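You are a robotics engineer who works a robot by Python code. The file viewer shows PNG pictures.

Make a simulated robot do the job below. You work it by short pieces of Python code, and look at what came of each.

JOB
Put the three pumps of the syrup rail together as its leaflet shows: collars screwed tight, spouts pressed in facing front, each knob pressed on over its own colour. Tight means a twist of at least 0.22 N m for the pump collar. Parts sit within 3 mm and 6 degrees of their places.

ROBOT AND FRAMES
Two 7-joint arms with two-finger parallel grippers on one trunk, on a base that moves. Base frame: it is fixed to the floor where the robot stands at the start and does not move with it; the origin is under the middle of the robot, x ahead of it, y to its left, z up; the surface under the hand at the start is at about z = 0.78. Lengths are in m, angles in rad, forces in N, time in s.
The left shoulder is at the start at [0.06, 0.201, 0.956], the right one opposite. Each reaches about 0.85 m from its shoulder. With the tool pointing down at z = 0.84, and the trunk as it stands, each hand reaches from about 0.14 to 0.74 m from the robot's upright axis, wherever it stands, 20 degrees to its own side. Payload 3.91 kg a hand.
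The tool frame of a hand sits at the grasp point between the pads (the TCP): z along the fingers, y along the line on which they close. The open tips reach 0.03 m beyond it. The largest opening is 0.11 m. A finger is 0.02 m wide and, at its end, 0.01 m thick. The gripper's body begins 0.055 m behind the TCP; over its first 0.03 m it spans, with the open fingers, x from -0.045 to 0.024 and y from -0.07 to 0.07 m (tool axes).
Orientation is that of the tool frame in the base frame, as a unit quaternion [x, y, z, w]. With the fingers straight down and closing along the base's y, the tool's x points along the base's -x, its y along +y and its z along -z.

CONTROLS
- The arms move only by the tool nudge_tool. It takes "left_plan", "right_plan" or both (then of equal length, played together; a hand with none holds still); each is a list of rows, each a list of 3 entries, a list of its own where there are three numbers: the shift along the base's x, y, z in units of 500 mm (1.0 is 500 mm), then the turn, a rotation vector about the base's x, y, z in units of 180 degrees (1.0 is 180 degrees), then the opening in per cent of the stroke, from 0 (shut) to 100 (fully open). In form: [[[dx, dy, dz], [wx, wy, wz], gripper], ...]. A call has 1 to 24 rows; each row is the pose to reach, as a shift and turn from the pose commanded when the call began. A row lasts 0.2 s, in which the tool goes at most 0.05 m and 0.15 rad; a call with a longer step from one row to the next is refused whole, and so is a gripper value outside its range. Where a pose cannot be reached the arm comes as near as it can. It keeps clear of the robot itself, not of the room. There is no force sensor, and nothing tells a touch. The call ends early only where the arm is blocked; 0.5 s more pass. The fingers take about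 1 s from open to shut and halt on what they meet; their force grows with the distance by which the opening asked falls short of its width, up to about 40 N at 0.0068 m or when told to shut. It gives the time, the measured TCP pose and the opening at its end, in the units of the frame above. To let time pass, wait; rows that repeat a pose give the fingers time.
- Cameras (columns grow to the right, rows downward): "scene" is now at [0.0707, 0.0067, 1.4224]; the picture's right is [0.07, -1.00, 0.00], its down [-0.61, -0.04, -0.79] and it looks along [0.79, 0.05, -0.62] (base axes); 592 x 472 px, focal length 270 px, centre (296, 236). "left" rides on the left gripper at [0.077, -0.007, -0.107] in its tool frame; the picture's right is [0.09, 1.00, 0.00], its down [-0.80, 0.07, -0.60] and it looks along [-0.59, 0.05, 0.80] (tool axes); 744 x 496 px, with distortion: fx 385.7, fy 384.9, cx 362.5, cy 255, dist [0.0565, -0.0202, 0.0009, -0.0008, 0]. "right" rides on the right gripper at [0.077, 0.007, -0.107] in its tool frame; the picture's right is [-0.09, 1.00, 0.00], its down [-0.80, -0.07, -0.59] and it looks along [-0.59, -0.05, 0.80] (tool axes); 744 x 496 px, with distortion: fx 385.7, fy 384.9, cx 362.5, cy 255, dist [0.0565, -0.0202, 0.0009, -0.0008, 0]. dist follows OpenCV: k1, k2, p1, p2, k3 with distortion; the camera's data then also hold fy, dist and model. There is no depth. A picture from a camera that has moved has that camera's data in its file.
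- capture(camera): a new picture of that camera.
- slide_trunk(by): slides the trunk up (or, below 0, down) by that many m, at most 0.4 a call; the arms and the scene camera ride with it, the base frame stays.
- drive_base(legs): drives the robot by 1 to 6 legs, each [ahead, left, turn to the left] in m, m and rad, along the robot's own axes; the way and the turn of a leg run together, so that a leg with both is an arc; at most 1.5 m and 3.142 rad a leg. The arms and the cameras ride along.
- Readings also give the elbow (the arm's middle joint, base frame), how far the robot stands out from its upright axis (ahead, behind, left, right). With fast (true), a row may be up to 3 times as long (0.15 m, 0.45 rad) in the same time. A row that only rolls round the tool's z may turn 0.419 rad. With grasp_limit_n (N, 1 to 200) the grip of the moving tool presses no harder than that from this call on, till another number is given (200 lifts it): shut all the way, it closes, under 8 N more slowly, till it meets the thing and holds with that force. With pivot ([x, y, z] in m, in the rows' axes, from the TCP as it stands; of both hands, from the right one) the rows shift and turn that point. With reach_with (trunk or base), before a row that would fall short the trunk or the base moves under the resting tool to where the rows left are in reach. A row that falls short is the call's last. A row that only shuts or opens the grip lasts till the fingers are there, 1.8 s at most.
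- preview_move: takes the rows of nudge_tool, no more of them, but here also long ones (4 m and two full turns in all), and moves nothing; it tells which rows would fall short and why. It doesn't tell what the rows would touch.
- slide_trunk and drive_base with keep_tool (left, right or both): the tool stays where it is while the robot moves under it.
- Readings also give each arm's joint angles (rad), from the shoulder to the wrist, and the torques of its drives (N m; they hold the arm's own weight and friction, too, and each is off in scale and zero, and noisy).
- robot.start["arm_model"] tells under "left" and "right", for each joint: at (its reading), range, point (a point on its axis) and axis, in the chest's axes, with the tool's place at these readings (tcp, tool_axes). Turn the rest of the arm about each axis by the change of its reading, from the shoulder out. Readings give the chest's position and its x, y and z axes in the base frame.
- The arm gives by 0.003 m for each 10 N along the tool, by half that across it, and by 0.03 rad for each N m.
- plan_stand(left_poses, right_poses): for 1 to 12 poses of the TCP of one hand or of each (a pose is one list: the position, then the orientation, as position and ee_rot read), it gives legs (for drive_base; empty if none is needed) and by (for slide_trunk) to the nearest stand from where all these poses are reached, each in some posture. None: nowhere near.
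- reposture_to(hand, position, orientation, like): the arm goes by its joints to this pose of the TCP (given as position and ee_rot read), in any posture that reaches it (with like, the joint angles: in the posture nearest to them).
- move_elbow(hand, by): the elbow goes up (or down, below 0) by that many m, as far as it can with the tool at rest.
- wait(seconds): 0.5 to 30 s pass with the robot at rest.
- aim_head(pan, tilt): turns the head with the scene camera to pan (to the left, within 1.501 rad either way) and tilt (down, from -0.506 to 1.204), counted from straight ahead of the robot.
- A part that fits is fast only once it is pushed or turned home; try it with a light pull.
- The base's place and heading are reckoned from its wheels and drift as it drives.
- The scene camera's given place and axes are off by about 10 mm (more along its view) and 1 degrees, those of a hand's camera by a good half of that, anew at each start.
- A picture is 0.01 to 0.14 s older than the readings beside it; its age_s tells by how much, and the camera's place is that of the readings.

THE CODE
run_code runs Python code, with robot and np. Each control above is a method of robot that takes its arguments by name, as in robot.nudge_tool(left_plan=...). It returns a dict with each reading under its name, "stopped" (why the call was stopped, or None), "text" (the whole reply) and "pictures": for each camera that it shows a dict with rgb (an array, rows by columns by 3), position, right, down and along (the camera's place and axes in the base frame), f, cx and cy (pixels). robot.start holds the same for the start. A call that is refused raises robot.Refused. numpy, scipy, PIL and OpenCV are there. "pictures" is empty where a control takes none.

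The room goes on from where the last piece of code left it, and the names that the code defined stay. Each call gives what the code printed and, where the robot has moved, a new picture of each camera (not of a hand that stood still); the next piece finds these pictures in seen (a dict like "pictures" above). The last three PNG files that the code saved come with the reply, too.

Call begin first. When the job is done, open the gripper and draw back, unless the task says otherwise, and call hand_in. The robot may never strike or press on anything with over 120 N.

Request:
begin()

```text
The code runs in /workdir/runs/start0.
t: 0.0
left_position: [0.516, 0.2775, 1.0505]
left_ee_rot: [0.0, 1.0, 0.0, 0.0]
left_grip_width: 0.1104
left_joint angles: [-0.094, 0.435, -0.04, 1.133, -0.332, 1.593, 0.052]
left_joint torques: [-4.78, -11.24, 2.0, -6.95, -0.05, -0.01, -0.02]
left_elbow: [0.2029, 0.2971, 1.2475]
right_position: [0.4176, -0.1524, 1.021]
right_ee_rot: [0.001, 1.0, 0.0, 0.0]
right_grip_width: 0.1099
right_joint angles: [-0.319, 0.251, 0.065, 1.609, -0.344, 1.426, 0.457]
right_joint torques: [-4.73, -6.71, 2.11, -4.83, -0.01, 0.03, -0.01]
right_elbow: [0.1377, -0.2904, 1.2689]
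trunk travel left (down, up): [-0.4, 0.19]
robot x, y, heading: [-0.0016, 0.0011, -0.002]
stands out: [0.561, 0.287, 0.358, 0.361]
chest position: [0.0007, -0.0, 0.9564]
chest axes: [[1.0, 0.0, -0.0018], [0.0, 1.0, -0.0002], [0.0018, 0.0002, 1.0]]
head pan, tilt: [0.066, 0.661]
at 0 s; pictures: scene, right, left
```

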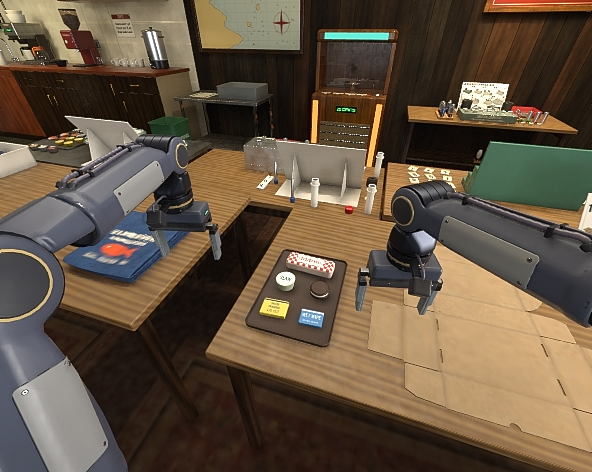

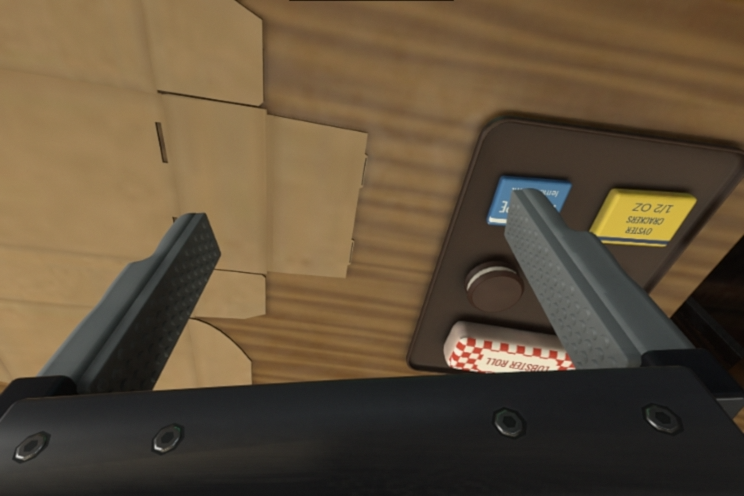

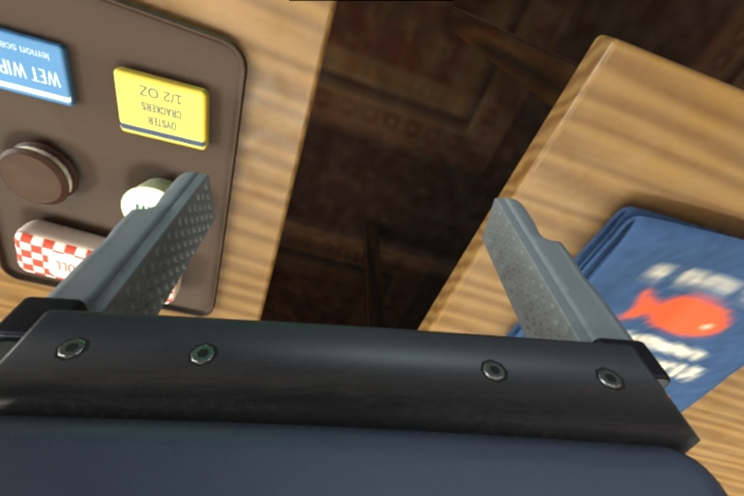

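```python
import numpy as np, cv2
from PIL import Image
print(robot.start.keys())
print(robot.start['arm_model'])
p=robot.start['pictures']['scene']
print({k:v for k,v in p.items() if k!='rgb'})
im=Image.fromarray(p['rgb']).crop((220,120,420,240)).resize((1200,720),Image.LANCZOS); im.save('a.png')
```

```text
dict_keys(['stopped', 'text', 't', 'left_position', 'left_ee_rot', 'left_grip_width', 'left_joint angles', 'left_joint torques', 'left_elbow', 'right_position', 'right_ee_rot', 'right_grip_width', 'right_joint angles', 'right_joint torques', 'right_elbow', 'trunk travel left (down, up)', 'robot x, y, heading', 'stands out', 'chest position', 'chest axes', 'head pan, tilt', 'pictures', 'arm_model'])
{'left': {'at': [-0.0946, 0.43546, -0.04084, 1.13237, -0.33231, 1.59279, 0.05288], 'range': [[-2.25147, 2.25147], [-1.46608, 2.05949], [-2.56563, 2.56563], [0.03491, 2.6529], [-2.86234, 2.86234], [-2.00713, 2.00713], [-3.00197, 3.00197]], 'point': [[0.0585, 0.1461, -0.1508], [0.0583, 0.2012, 0.0004], [0.1007, 0.2289, 0.0882], [0.1997, 0.2936, 0.2931], [0.2993, 0.2883, 0.2956], [0.5111, 0.2771, 0.3009], [0.5113, 0.2771, 0.2309]], 'axis': [[-0.0017, 0.3427, 0.9395], [0.0951, 0.9352, -0.341], [-0.4184, -0.2733, -0.8662], [0.0582, 0.9436, -0.3258], [-0.9983, 0.053, -0.0247], [0.053, 0.9986, 0.0003], [-0.0027, -0.0002, 1.0]], 'slides': [False, False, False, False, False, False, False], 'tcp': [0.5117, 0.2771, 0.0959], 'tool_axes': [[-1.0, 0.0001, -0.0027], [0.0001, 1.0, 0.0002], [0.0027, 0.0002, -1.0]]}, 'right': {'at': [-0.31957, 0.25098, 0.06458, 1.60919, -0.344, 1.42576, 0.45797], 'range': [[-2.25147, 2.25147], [-1.46608, 2.05949], [-2.56563, 2.56563], [0.03491, 2.6529], [-2.86234, 2.86234], [-2.00713, 2.00713], [-3.00197, 3.00197]], 'point': [[0.0585, -0.1464, -0.1509], [0.0583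, -0.2016, 0.0003], [0.082, -0.2279, 0.0953], [0.1374, -0.2892, 0.317], [0.2261, -0.2455, 0.3029], [0.4145, -0.1527, 0.2728], [0.4147, -0.1527, 0.2028]], 'axis': [[0.0017, 0.3431, -0.9393], [-0.3148, 0.8917, 0.3252], [0.2341, -0.259, 0.9371], [-0.3735, 0.8659, 0.3327], [0.888, 0.4375, -0.1419], [-0.4421, 0.897, -0.0012], [0.0029, 0.0001, -1.0]], 'slides': [False, False, False, False, False, False, False], 'tcp': [0.415, -0.1526, 0.0678], 'tool_axes': [[-1.0, 0.0001, -0.0029], [0.0001, 1.0, 0.0001], [0.0029, 0.0001, -1.0]]}}
{'position': array([0.0707, 0.0067, 1.4224]), 'right': array([ 6.570e-02, -9.978e-01,  1.000e-04]), 'down': array([-0.6141, -0.0405, -0.7882]), 'along': array([ 0.7865,  0.0518, -0.6154]), 'f': 269.7, 'cx': 296.0, 'cy': 236.0, 'age_s': 0.035}
at 0 s; pictures: a.png
```

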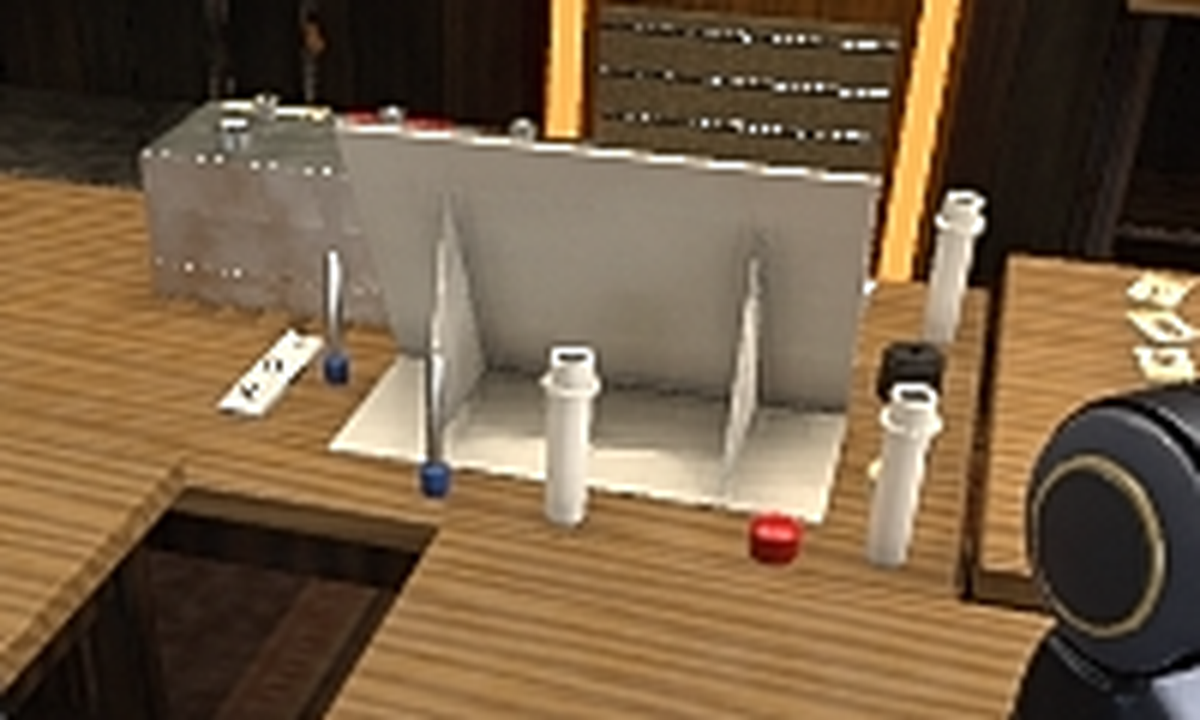

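```python
views={}
ims=[]
for pan,tilt in [(1.5,0.55),(0.75,0.45),(-0.75,0.45),(-1.5,0.55),(0,0.3),(0,1.1)]:
    r=robot.aim_head(pan=pan,tilt=tilt)
    c=robot.capture(camera='scene')
    p=c['pictures']['scene']; views[(pan,tilt)]=p
    ims.append(p['rgb'])
Image.fromarray(np.hstack(ims[0:2])).resize((1776,708),Image.LANCZOS).save('a.png')
Image.fromarray(np.hstack(ims[2:4])).resize((1776,708),Image.LANCZOS).save('b.png')
Image.fromarray(np.hstack(ims[4:6])).resize((1776,708),Image.LANCZOS).save('c.png')
print(c['text'])
```

```text
taken
at 10 s; pictures: scene, a.png, b.png, c.png
```

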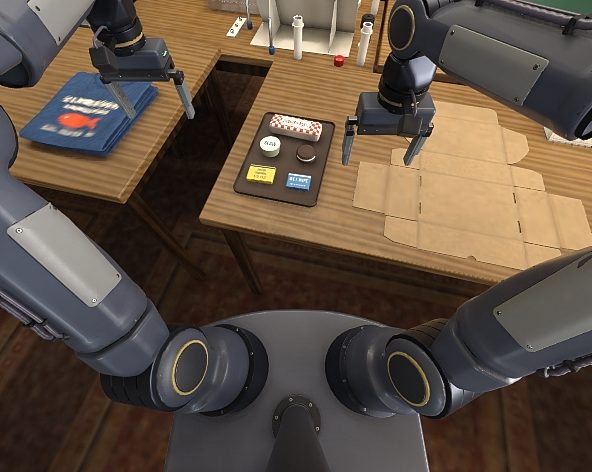

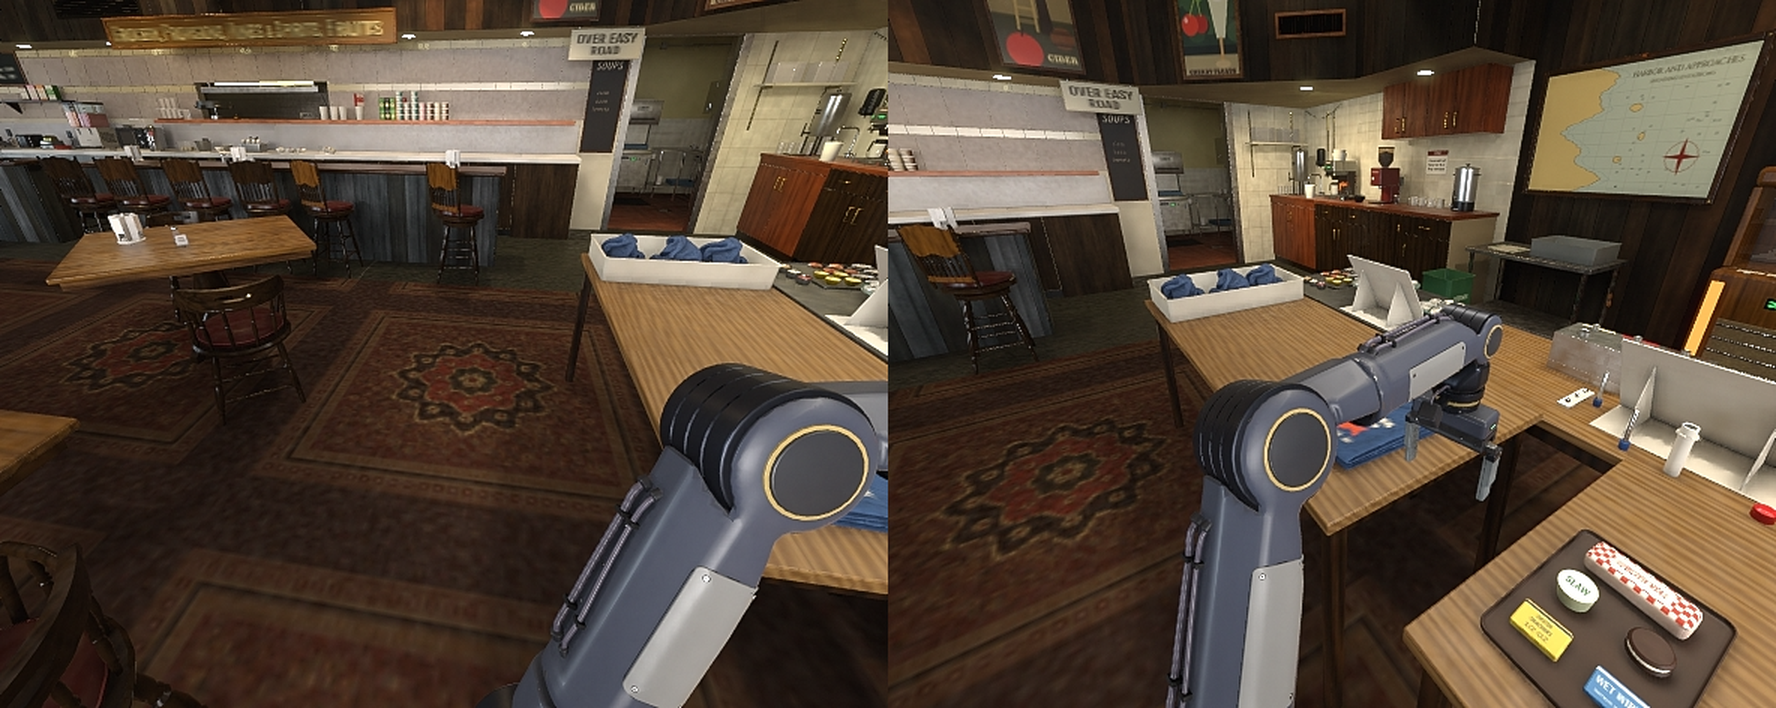

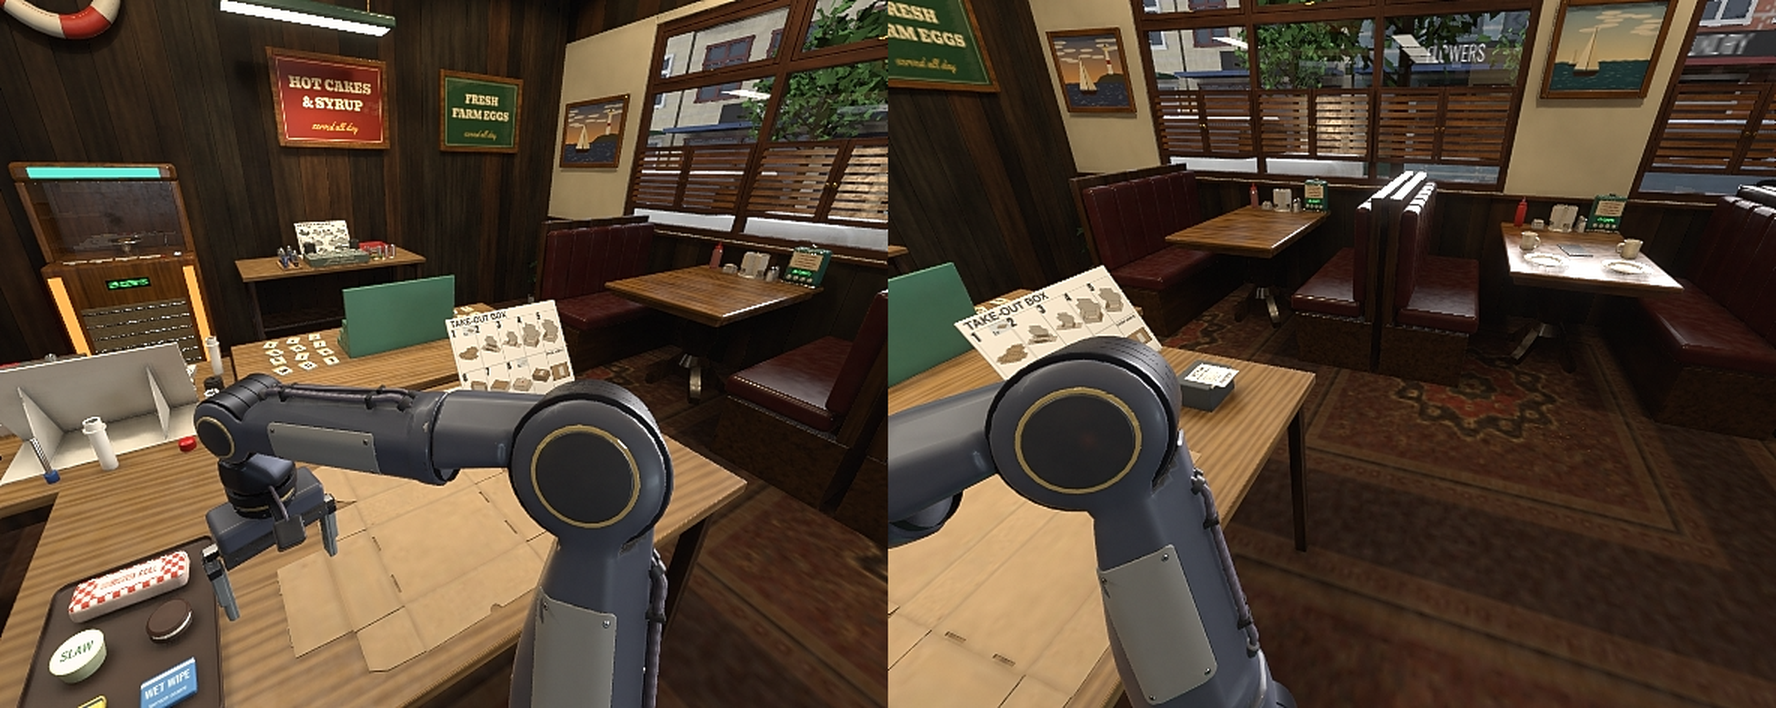

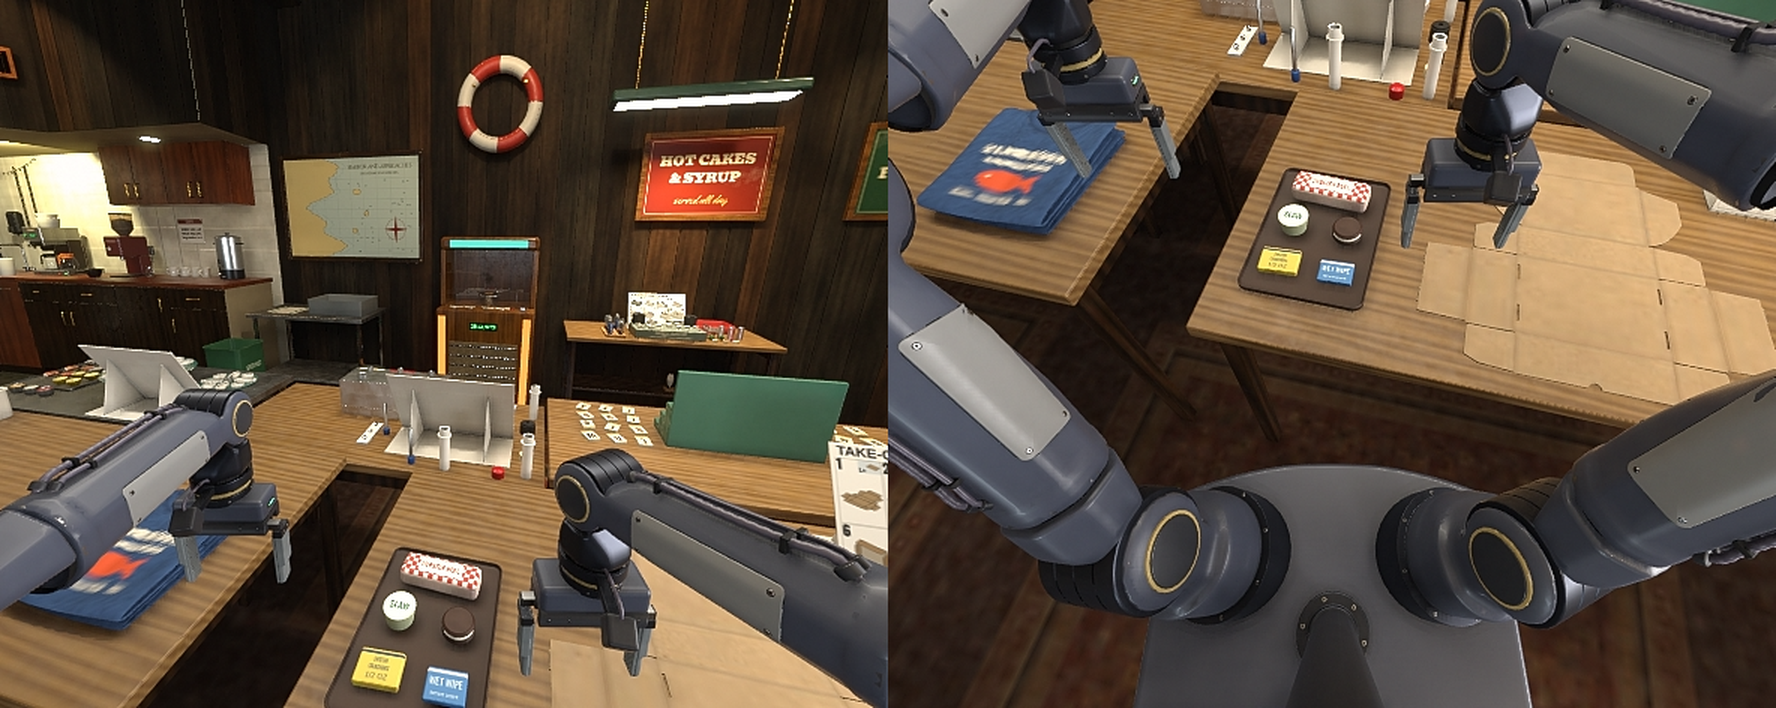

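```python
def proj(p,P):
    P=np.asarray(P,float); d=P-p['position']
    x=d@p['right']; y=d@p['down']; z=d@p['along']
    xn=x/z; yn=y/z
    if 'dist' in p and p['dist'] is not None:
        k1,k2,p1,p2,k3=p['dist']; r2=xn*xn+yn*yn
        rad=1+k1*r2+k2*r2**2+k3*r2**3
        xd=xn*rad+2*p1*xn*yn+p2*(r2+2*xn*xn); yd=yn*rad+p1*(r2+2*yn*yn)+2*p2*xn*yn
        xn,yn=xd,yd
    return np.stack([p['cx']+p['f']*xn,p['cy']+p.get('fy',p['f'])*yn],-1),z
def ray(p,u,v):
    xn=(u-p['cx'])/p['f']; yn=(v-p['cy'])/p.get('fy',p['f'])
    if 'dist' in p and p['dist'] is not None:
        K=np.array([[p['f'],0,p['cx']],[0,p.get('fy',p['f']),p['cy']],[0,0,1]])
        xn,yn=cv2.undistortPoints(np.array([[[u,v]]],float),K,np.array(p['dist'],float))[0,0]
    d=xn*p['right']+yn*p['down']+p['along']
    return d/np.linalg.norm(d)
def onz(p,u,v,z):
    d=ray(p,u,v); return p['position']+d*(z-p['position'][2])/d[2]
def topmap(ps,z,xr=(-2,4),yr=(-3.5,3.5),res=0.006,grid=0.5):
    xs=np.arange(xr[1],xr[0],-res); ys=np.arange(yr[1],yr[0],-res)
    X,Y=np.meshgrid(xs,ys,indexing='ij'); P=np.stack([X,Y,np.full_like(X,z)],-1)
    out=np.zeros(X.shape+(3,),np.uint8); best=np.full(X.shape,1e9)
    for p in ps:
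        uv,zz=proj(p,P); h,w=p['rgb'].shape[:2]
        ok=(zz>0.02)&(uv[...,0]>=0)&(uv[...,0]<w-1)&(uv[...,1]>=0)&(uv[...,1]<h-1)
        sc=np.hypot(uv[...,0]-p['cx'],uv[...,1]-p['cy'])
        im=cv2.remap(p['rgb'],uv[...,0].astype(np.float32),uv[...,1].astype(np.float32),cv2.INTER_CUBIC)
        m=ok&(sc<best); out[m]=im[m]; best[m]=sc[m]
    out=np.ascontiguousarray(out)
    if grid:
      for x in np.arange(np.ceil(xr[0]/grid)*grid,xr[1],grid):
        r=int((xr[1]-x)/res); cv2.line(out,(0,r),(out.shape[1],r),(0,200,200),1); cv2.putText(out,f'{x:.2f}',(2,r-2),0,0.45,(255,255,0),1)
      for y in np.arange(np.ceil(yr[0]/grid)*grid,yr[1],grid):
        c=int((yr[1]-y)/res); cv2.line(out,(c,0),(c,out.shape[0]),(0,200,200),1); cv2.putText(out,f'{y:.2f}',(c+2,12),0,0.45,(255,255,0),1)
    return out
def gam(a,g=0.6): return (255*(a/255.)**g).astype(np.uint8)
Image.fromarray(topmap(list(views.values()),0.78)).save('a.png')
Image.fromarray(gam(topmap(list(views.values()),0.0))).save('b.png')
```

```text
at 10 s; pictures: a.png, b.png
```

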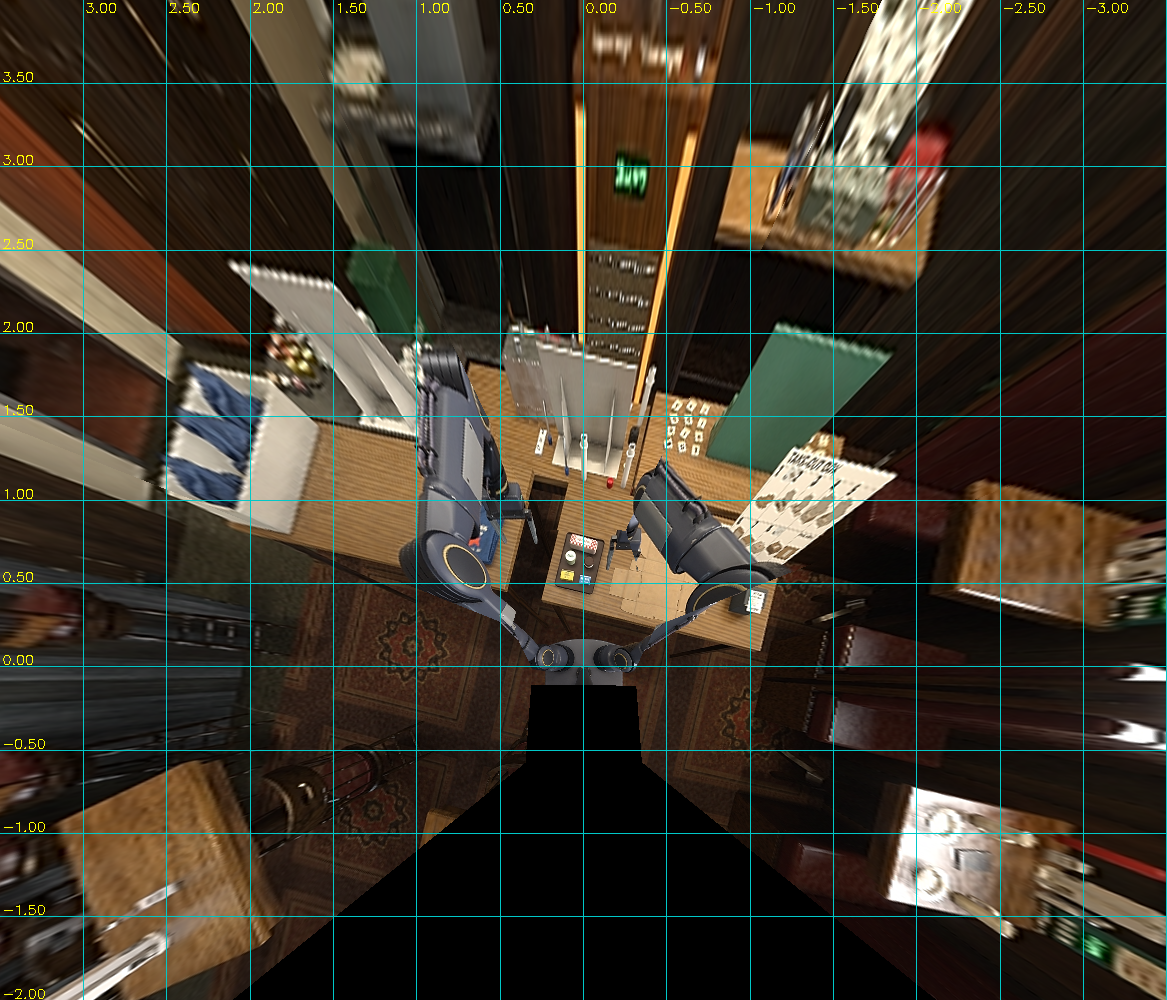

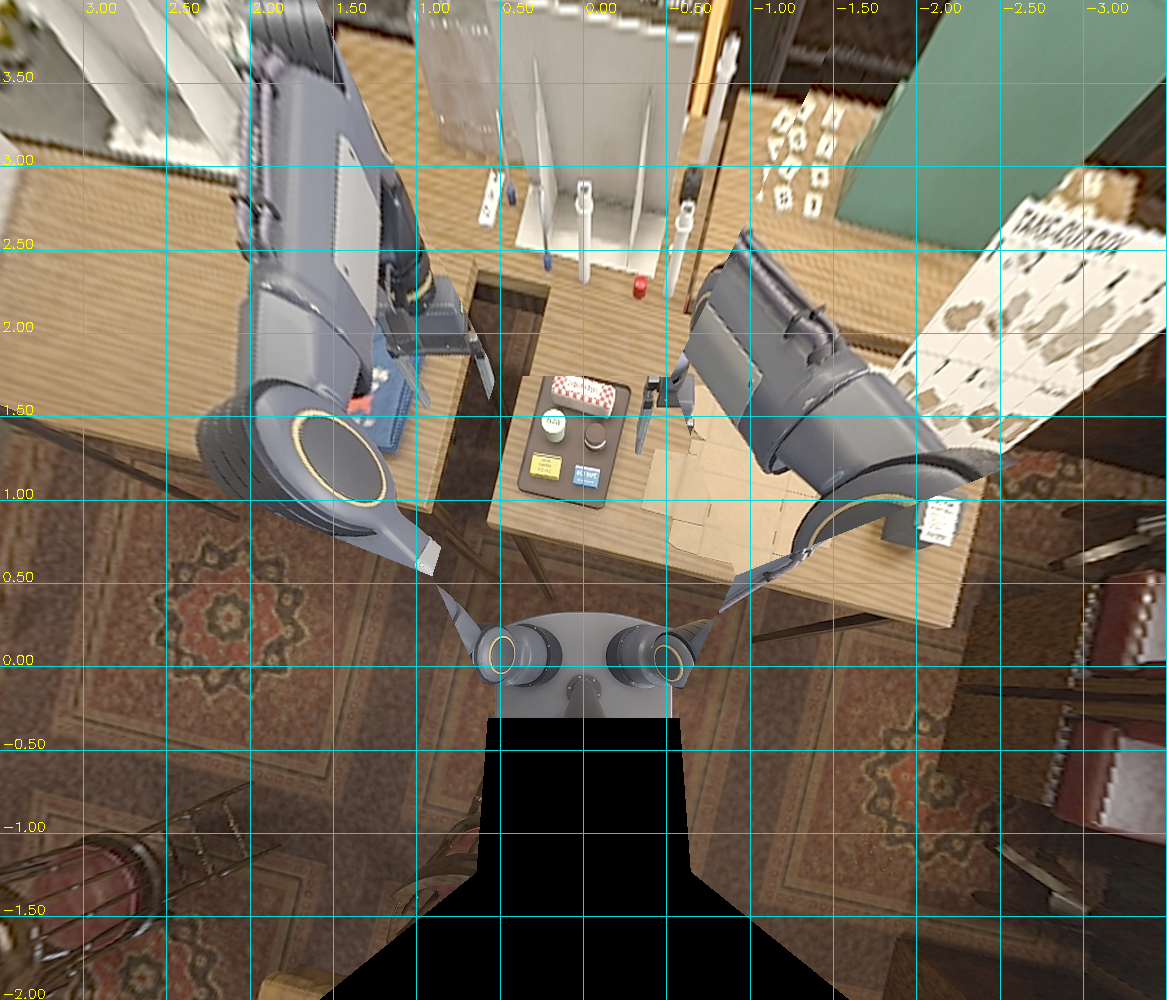

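```python
from scipy.spatial.transform import Rotation as Rot, Slerp
S={'r':robot.start}
def upd(r):
    S['r']=r
    if r.get('stopped'): print('STOPPED:',r['stopped'])
    return r
def lin_rows(d,w,g,n=None,step=0.04,astep=0.12):
    d=np.asarray(d,float); w=np.asarray(w,float)
    if n is None: n=max(1,int(np.ceil(np.linalg.norm(d)/step)),int(np.ceil(np.linalg.norm(w)/astep)))
    return [[list(d*(i+1)/n/0.5),list(w*(i+1)/n/np.pi),g] for i in range(n)]
r=upd(robot.nudge_tool(left_plan=lin_rows([-0.2,-0.09,0.0],[0,0,0],100,n=8),right_plan=lin_rows([-0.1,-0.03,0.03],[0,0,0],100,n=8)))
print(r['text'])
r=upd(robot.drive_base(legs=[[-0.1,0,0],[0,0,1.35]]))
print(r['text'])
def look(lst):
    out=[]
    for pan,tilt in lst:
        upd(robot.aim_head(pan=pan,tilt=tilt))
        out.append(robot.capture(camera='scene')['pictures']['scene'])
    return out
v=look([(1.4,0.7),(0.6,0.6),(-0.6,0.6),(0,0.5)])
Image.fromarray(gam(topmap(v,0.0,xr=(-2,4),yr=(-1,5)))).save('b.png')
Image.fromarray(gam(topmap(v,0.78,xr=(-2,4),yr=(-1,5)))).save('a.png')
```

```text
t: 12.5
left_position: [0.3157, 0.1883, 1.0497]
left_ee_rot: [0.0, 1.0, 0.001, 0.001]
left_grip_width: 0.1104
left_joint angles: [-0.318, -0.079, 0.103, 1.845, -0.312, 1.524, 0.457]
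left_joint torques: [-1.06, -2.97, 1.8, -6.93, 0.09, 0.05, -0.05]
left_elbow: [0.0359, 0.3267, 1.2681]
right_position: [0.3181, -0.1814, 1.0526]
right_ee_rot: [0.001, 1.0, 0.0, 0.0]
right_grip_width: 0.1099
right_joint angles: [-0.344, -0.063, 0.093, 1.827, -0.311, 1.531, 0.473]
right_joint torques: [-2.66, -2.31, 1.99, -5.2, 0.06, 0.15, 0.03]
right_elbow: [0.0385, -0.3223, 1.2694]
left joints allow a turn about the tool's z of: [3.491, -2.443]
right joints allow a turn about the tool's z of: [2.443, -3.491]
trunk travel left (down, up): [-0.4, 0.19]
robot x, y, heading: [-0.0016, 0.0011, -0.002]
stands out: [0.369, 0.287, 0.397, 0.397]
chest position: [0.0004, -0.0002, 0.9559]
chest axes: [[1.0, 0.0, -0.0007], [0.0, 1.0, 0.0], [0.0007, 0.0, 1.0]]
head pan, tilt: [-0.002, 1.1]
t: 16.7
left_position: [-0.2126, 0.3488, 1.0492]
left_ee_rot: [-0.625, 0.781, -0.001, 0.0]
left_grip_width: 0.1104
left_joint angles: [-0.316, -0.079, 0.101, 1.845, -0.311, 1.524, 0.456]
left_joint torques: [-2.13, -2.85, 2.11, -6.78, -0.05, 0.0, 0.03]
left_elbow: [-0.4094, 0.1032, 1.2716]
right_position: [0.1488, 0.2712, 1.0526]
right_ee_rot: [-0.625, 0.78, -0.002, 0.0]
right_grip_width: 0.1099
right_joint angles: [-0.344, -0.059, 0.093, 1.826, -0.311, 1.531, 0.473]
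right_joint torques: [-2.37, -3.21, 1.8, -4.92, 0.02, 0.02, -0.01]
right_elbow: [0.2235, -0.0317, 1.2695]
trunk travel left (down, up): [-0.4, 0.19]
robot x, y, heading: [-0.0994, -0.001, 1.353]
stands out: [0.37, 0.287, 0.397, 0.396]
chest position: [-0.0981, 0.0013, 0.9567]
chest axes: [[0.2187, 0.9758, -0.0008], [-0.9758, 0.2187, -0.0001], [0.0001, 0.0008, 1.0]]
head pan, tilt: [-0.002, 1.1]
at 23 s; pictures: scene, right, left, b.png, a.png
```

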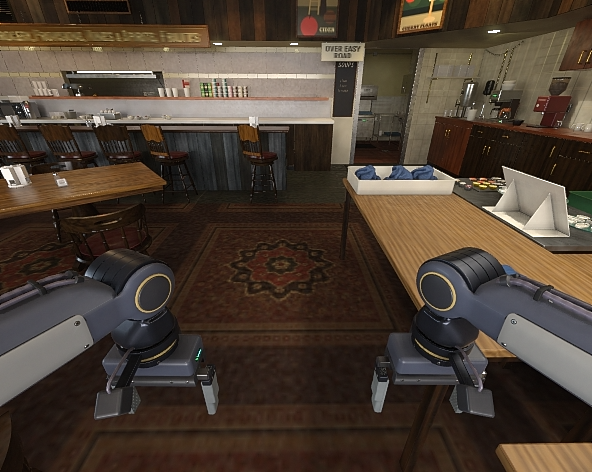

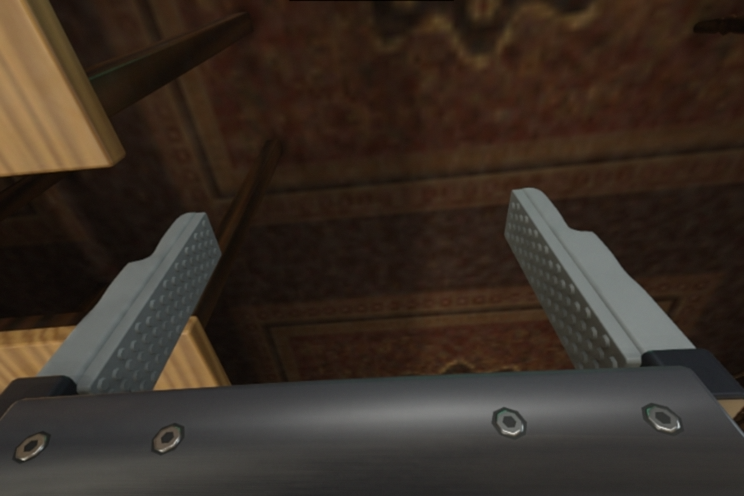

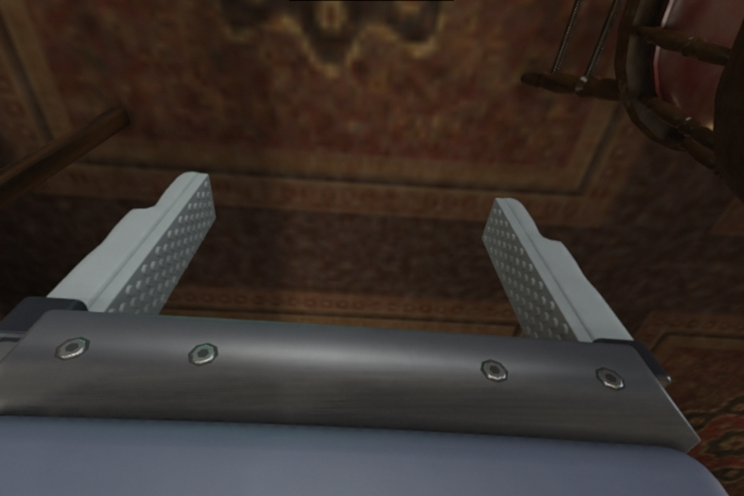

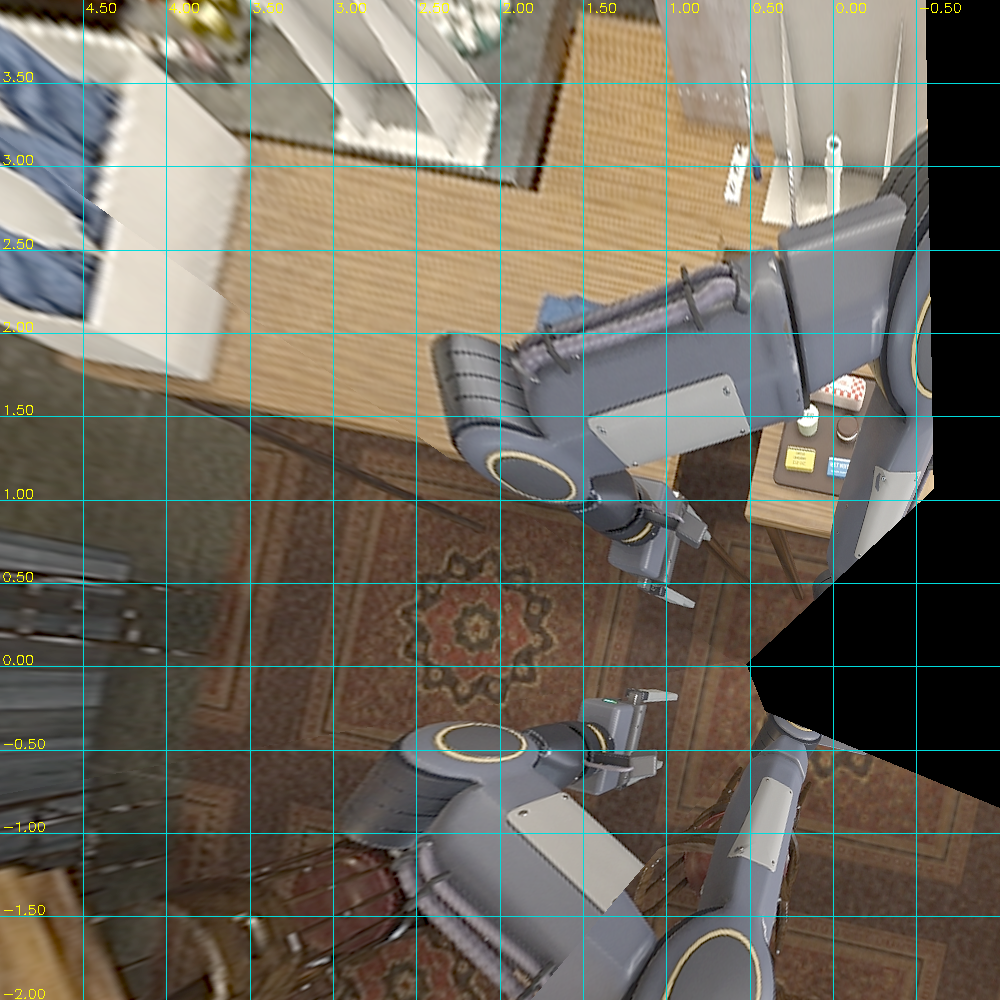

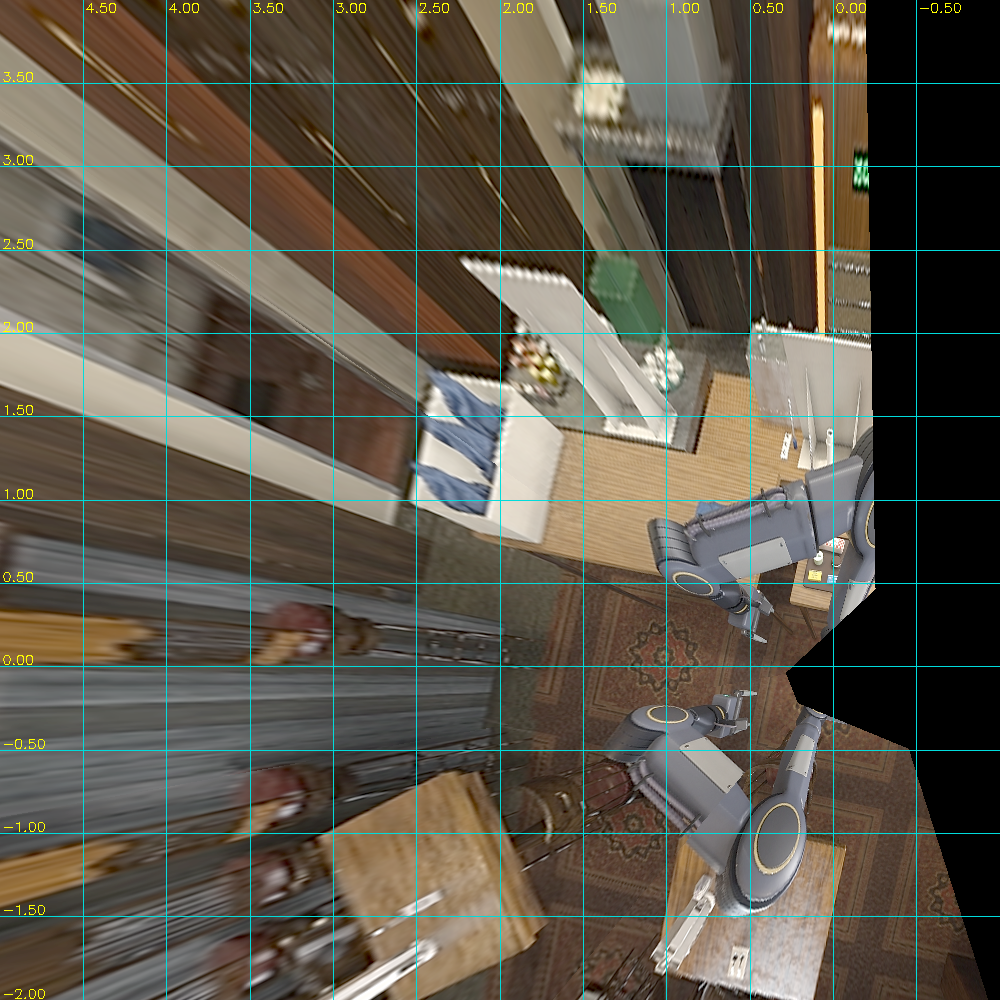

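```python
r=upd(robot.drive_base(legs=[[1.2,0.05,0],[1.3,0.12,0]]))
print(r['text'])
v=look([(0.7,0.7),(-1.4,0.6),(0,0.7),(-0.7,0.5)])
Image.fromarray(gam(topmap(v,0.0,xr=(-1,5),yr=(-1,5)))).save('b.png')
Image.fromarray(gam(topmap(v,0.78,xr=(-1,5),yr=(-1,5)))).save('a.png')
Image.fromarray(np.hstack([v[2]['rgb'],v[1]['rgb']])).resize((1776,708),Image.LANCZOS).save('c.png')
```

```text
t: 35.8
left_position: [0.2357, 2.8608, 1.0496]
left_ee_rot: [-0.609, 0.794, 0.0, -0.001]
left_grip_width: 0.1104
left_joint angles: [-0.318, -0.079, 0.101, 1.845, -0.311, 1.525, 0.456]
left_joint torques: [-1.38, -2.36, 1.99, -7.28, -0.06, -0.19, -0.07]
left_elbow: [0.0323, 2.6245, 1.2707]
right_position: [0.593, 2.7678, 1.0527]
right_ee_rot: [-0.609, 0.793, 0.0, 0.0]
right_grip_width: 0.1099
right_joint angles: [-0.346, -0.061, 0.093, 1.827, -0.311, 1.531, 0.473]
right_joint torques: [-2.05, -1.98, 1.67, -5.1, 0.0, -0.11, -0.07]
right_elbow: [0.6598, 2.4651, 1.2709]
trunk travel left (down, up): [-0.4, 0.19]
robot x, y, heading: [0.3368, 2.5064, 1.308]
stands out: [0.369, 0.287, 0.397, 0.397]
chest position: [0.3346, 2.5079, 0.9554]
chest axes: [[0.2592, 0.9658, -0.0005], [-0.9658, 0.2592, 0.0], [0.0001, 0.0005, 1.0]]
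head pan, tilt: [0.002, 0.499]
at 43 s; pictures: scene, right, left, b.png, a.png, c.png
```

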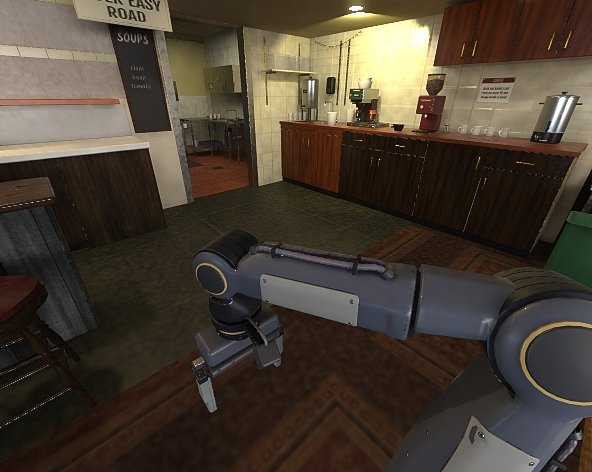

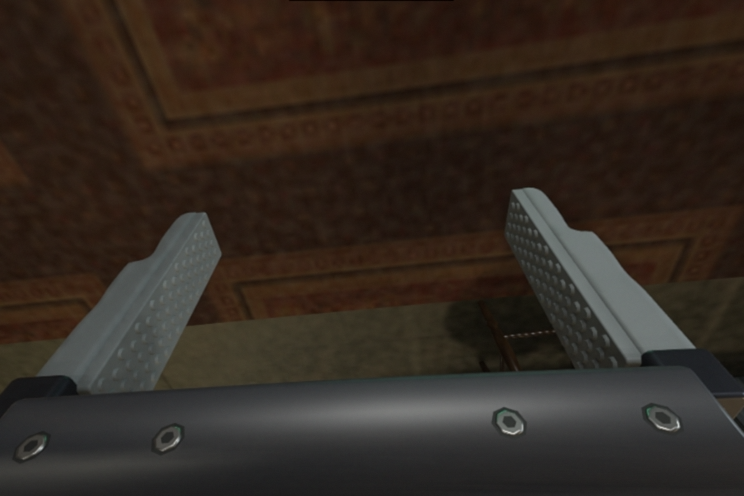

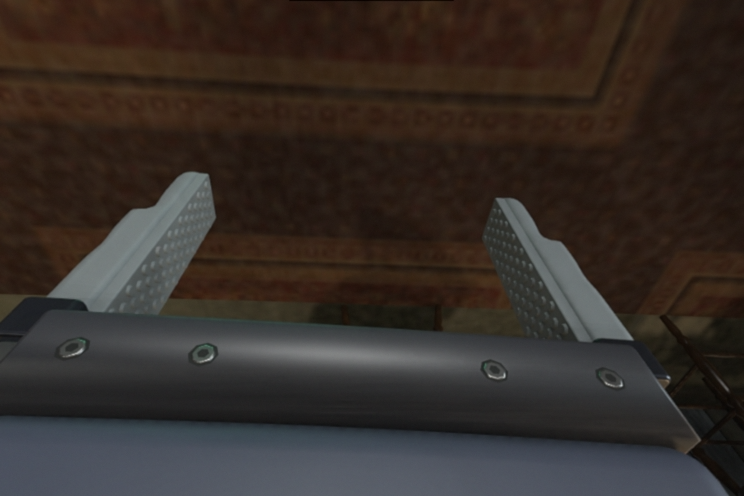

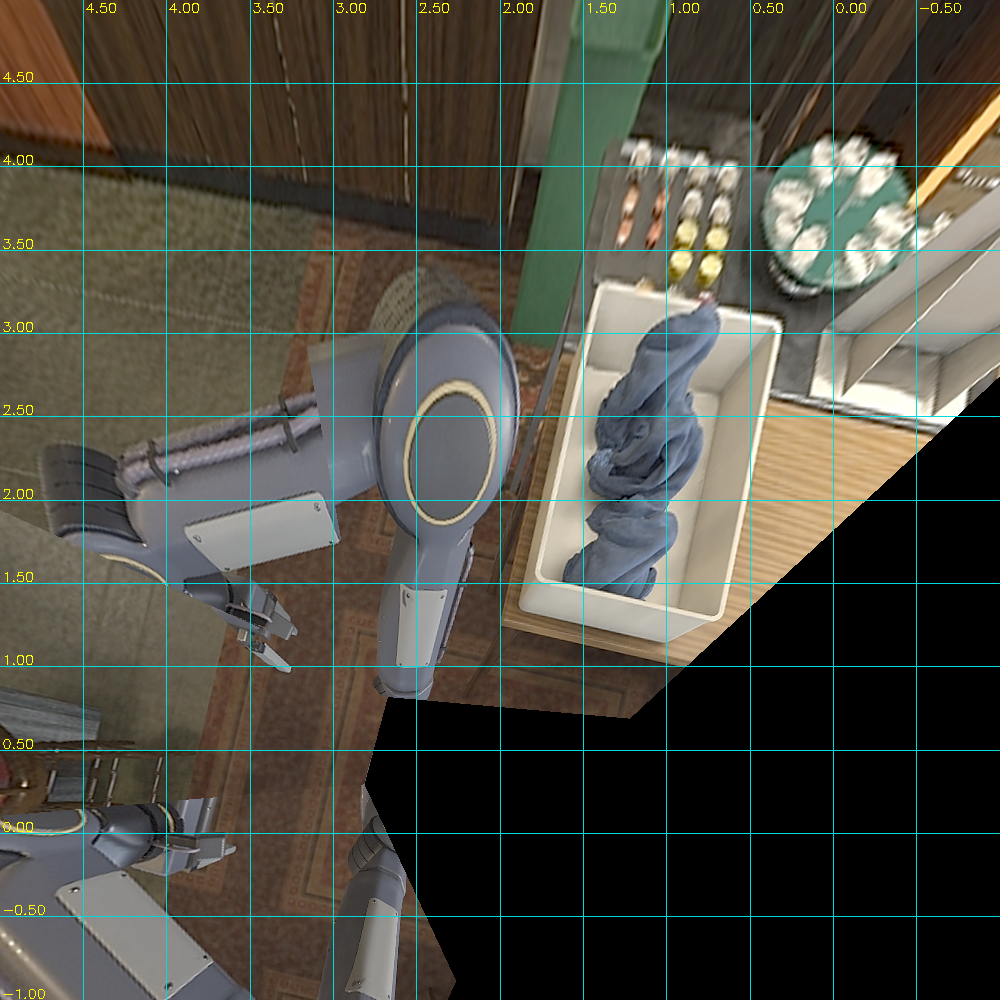

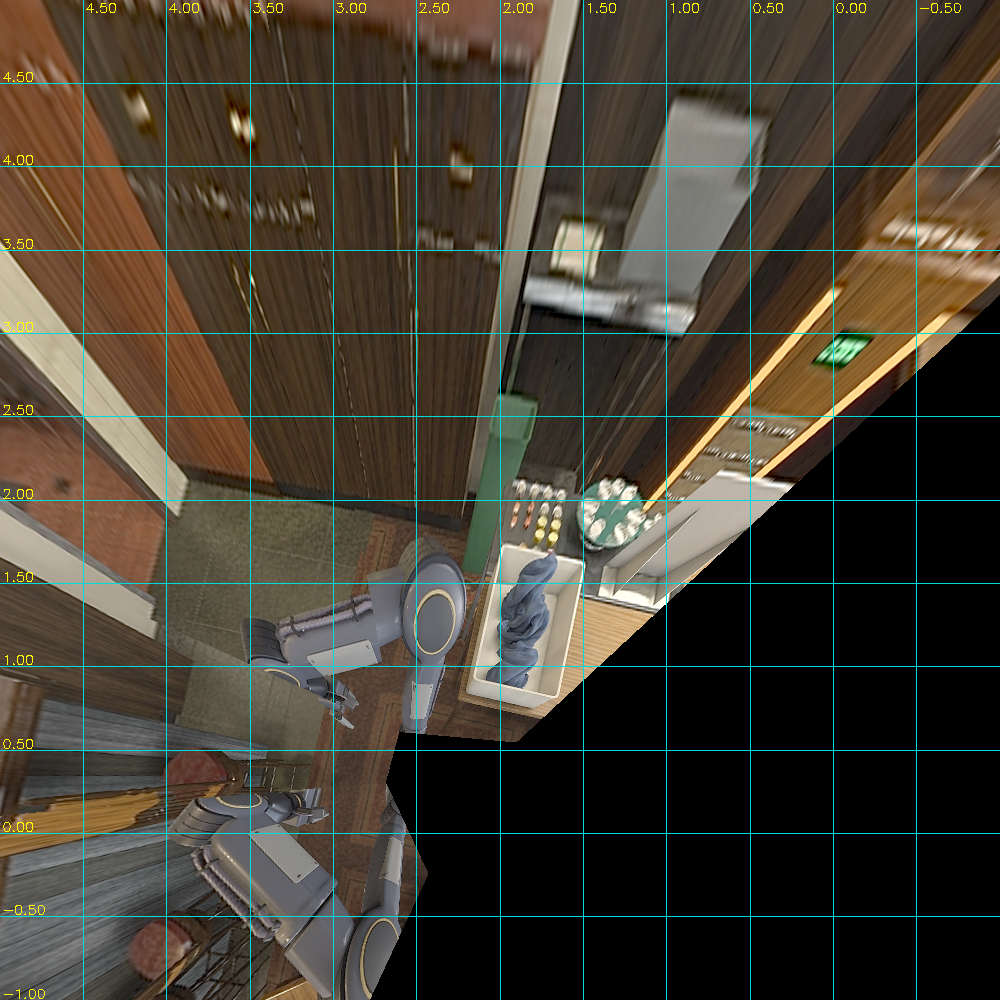

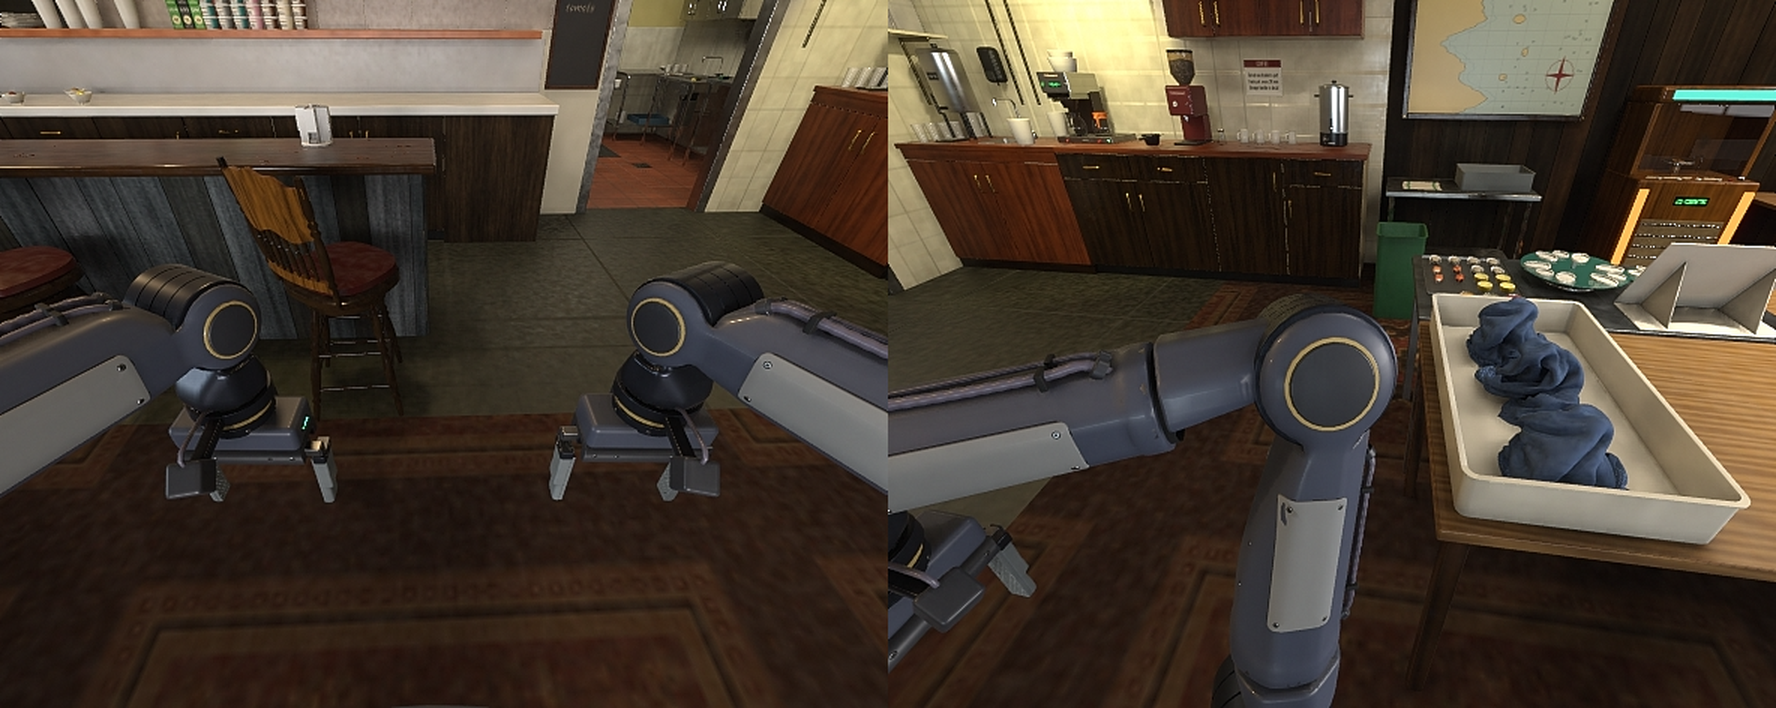

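```python
r=upd(robot.drive_base(legs=[[0.38,0,0],[0,0,-1.55],[1.1,0,0],[0.9,0,0]]))
print(r['robot x, y, heading'])
v=look([(0,0.8),(-1.4,0.6),(-0.7,0.7)])
r=upd(robot.drive_base(legs=[[0,0,-1.57]]))
print(r['robot x, y, heading'])
v2=look([(0.6,0.7),(-0.6,0.7),(0,0.7)])
Image.fromarray(gam(topmap(v2,0.0,xr=(0.5,4.5),yr=(-1,3.5),res=0.004))).save('b.png')
Image.fromarray(gam(topmap(v2,0.78,xr=(0.5,4.5),yr=(-1,3.5),res=0.004))).save('a.png')
Image.fromarray(np.hstack([v2[0]['rgb'],v2[2]['rgb']])).resize((1776,708),Image.LANCZOS).save('c.png')
```

```text
[2.3948, 2.3168, -0.3]
[2.3922, 2.3146, -1.917]
at 73 s; pictures: scene, right, left, b.png, a.png, c.png
```

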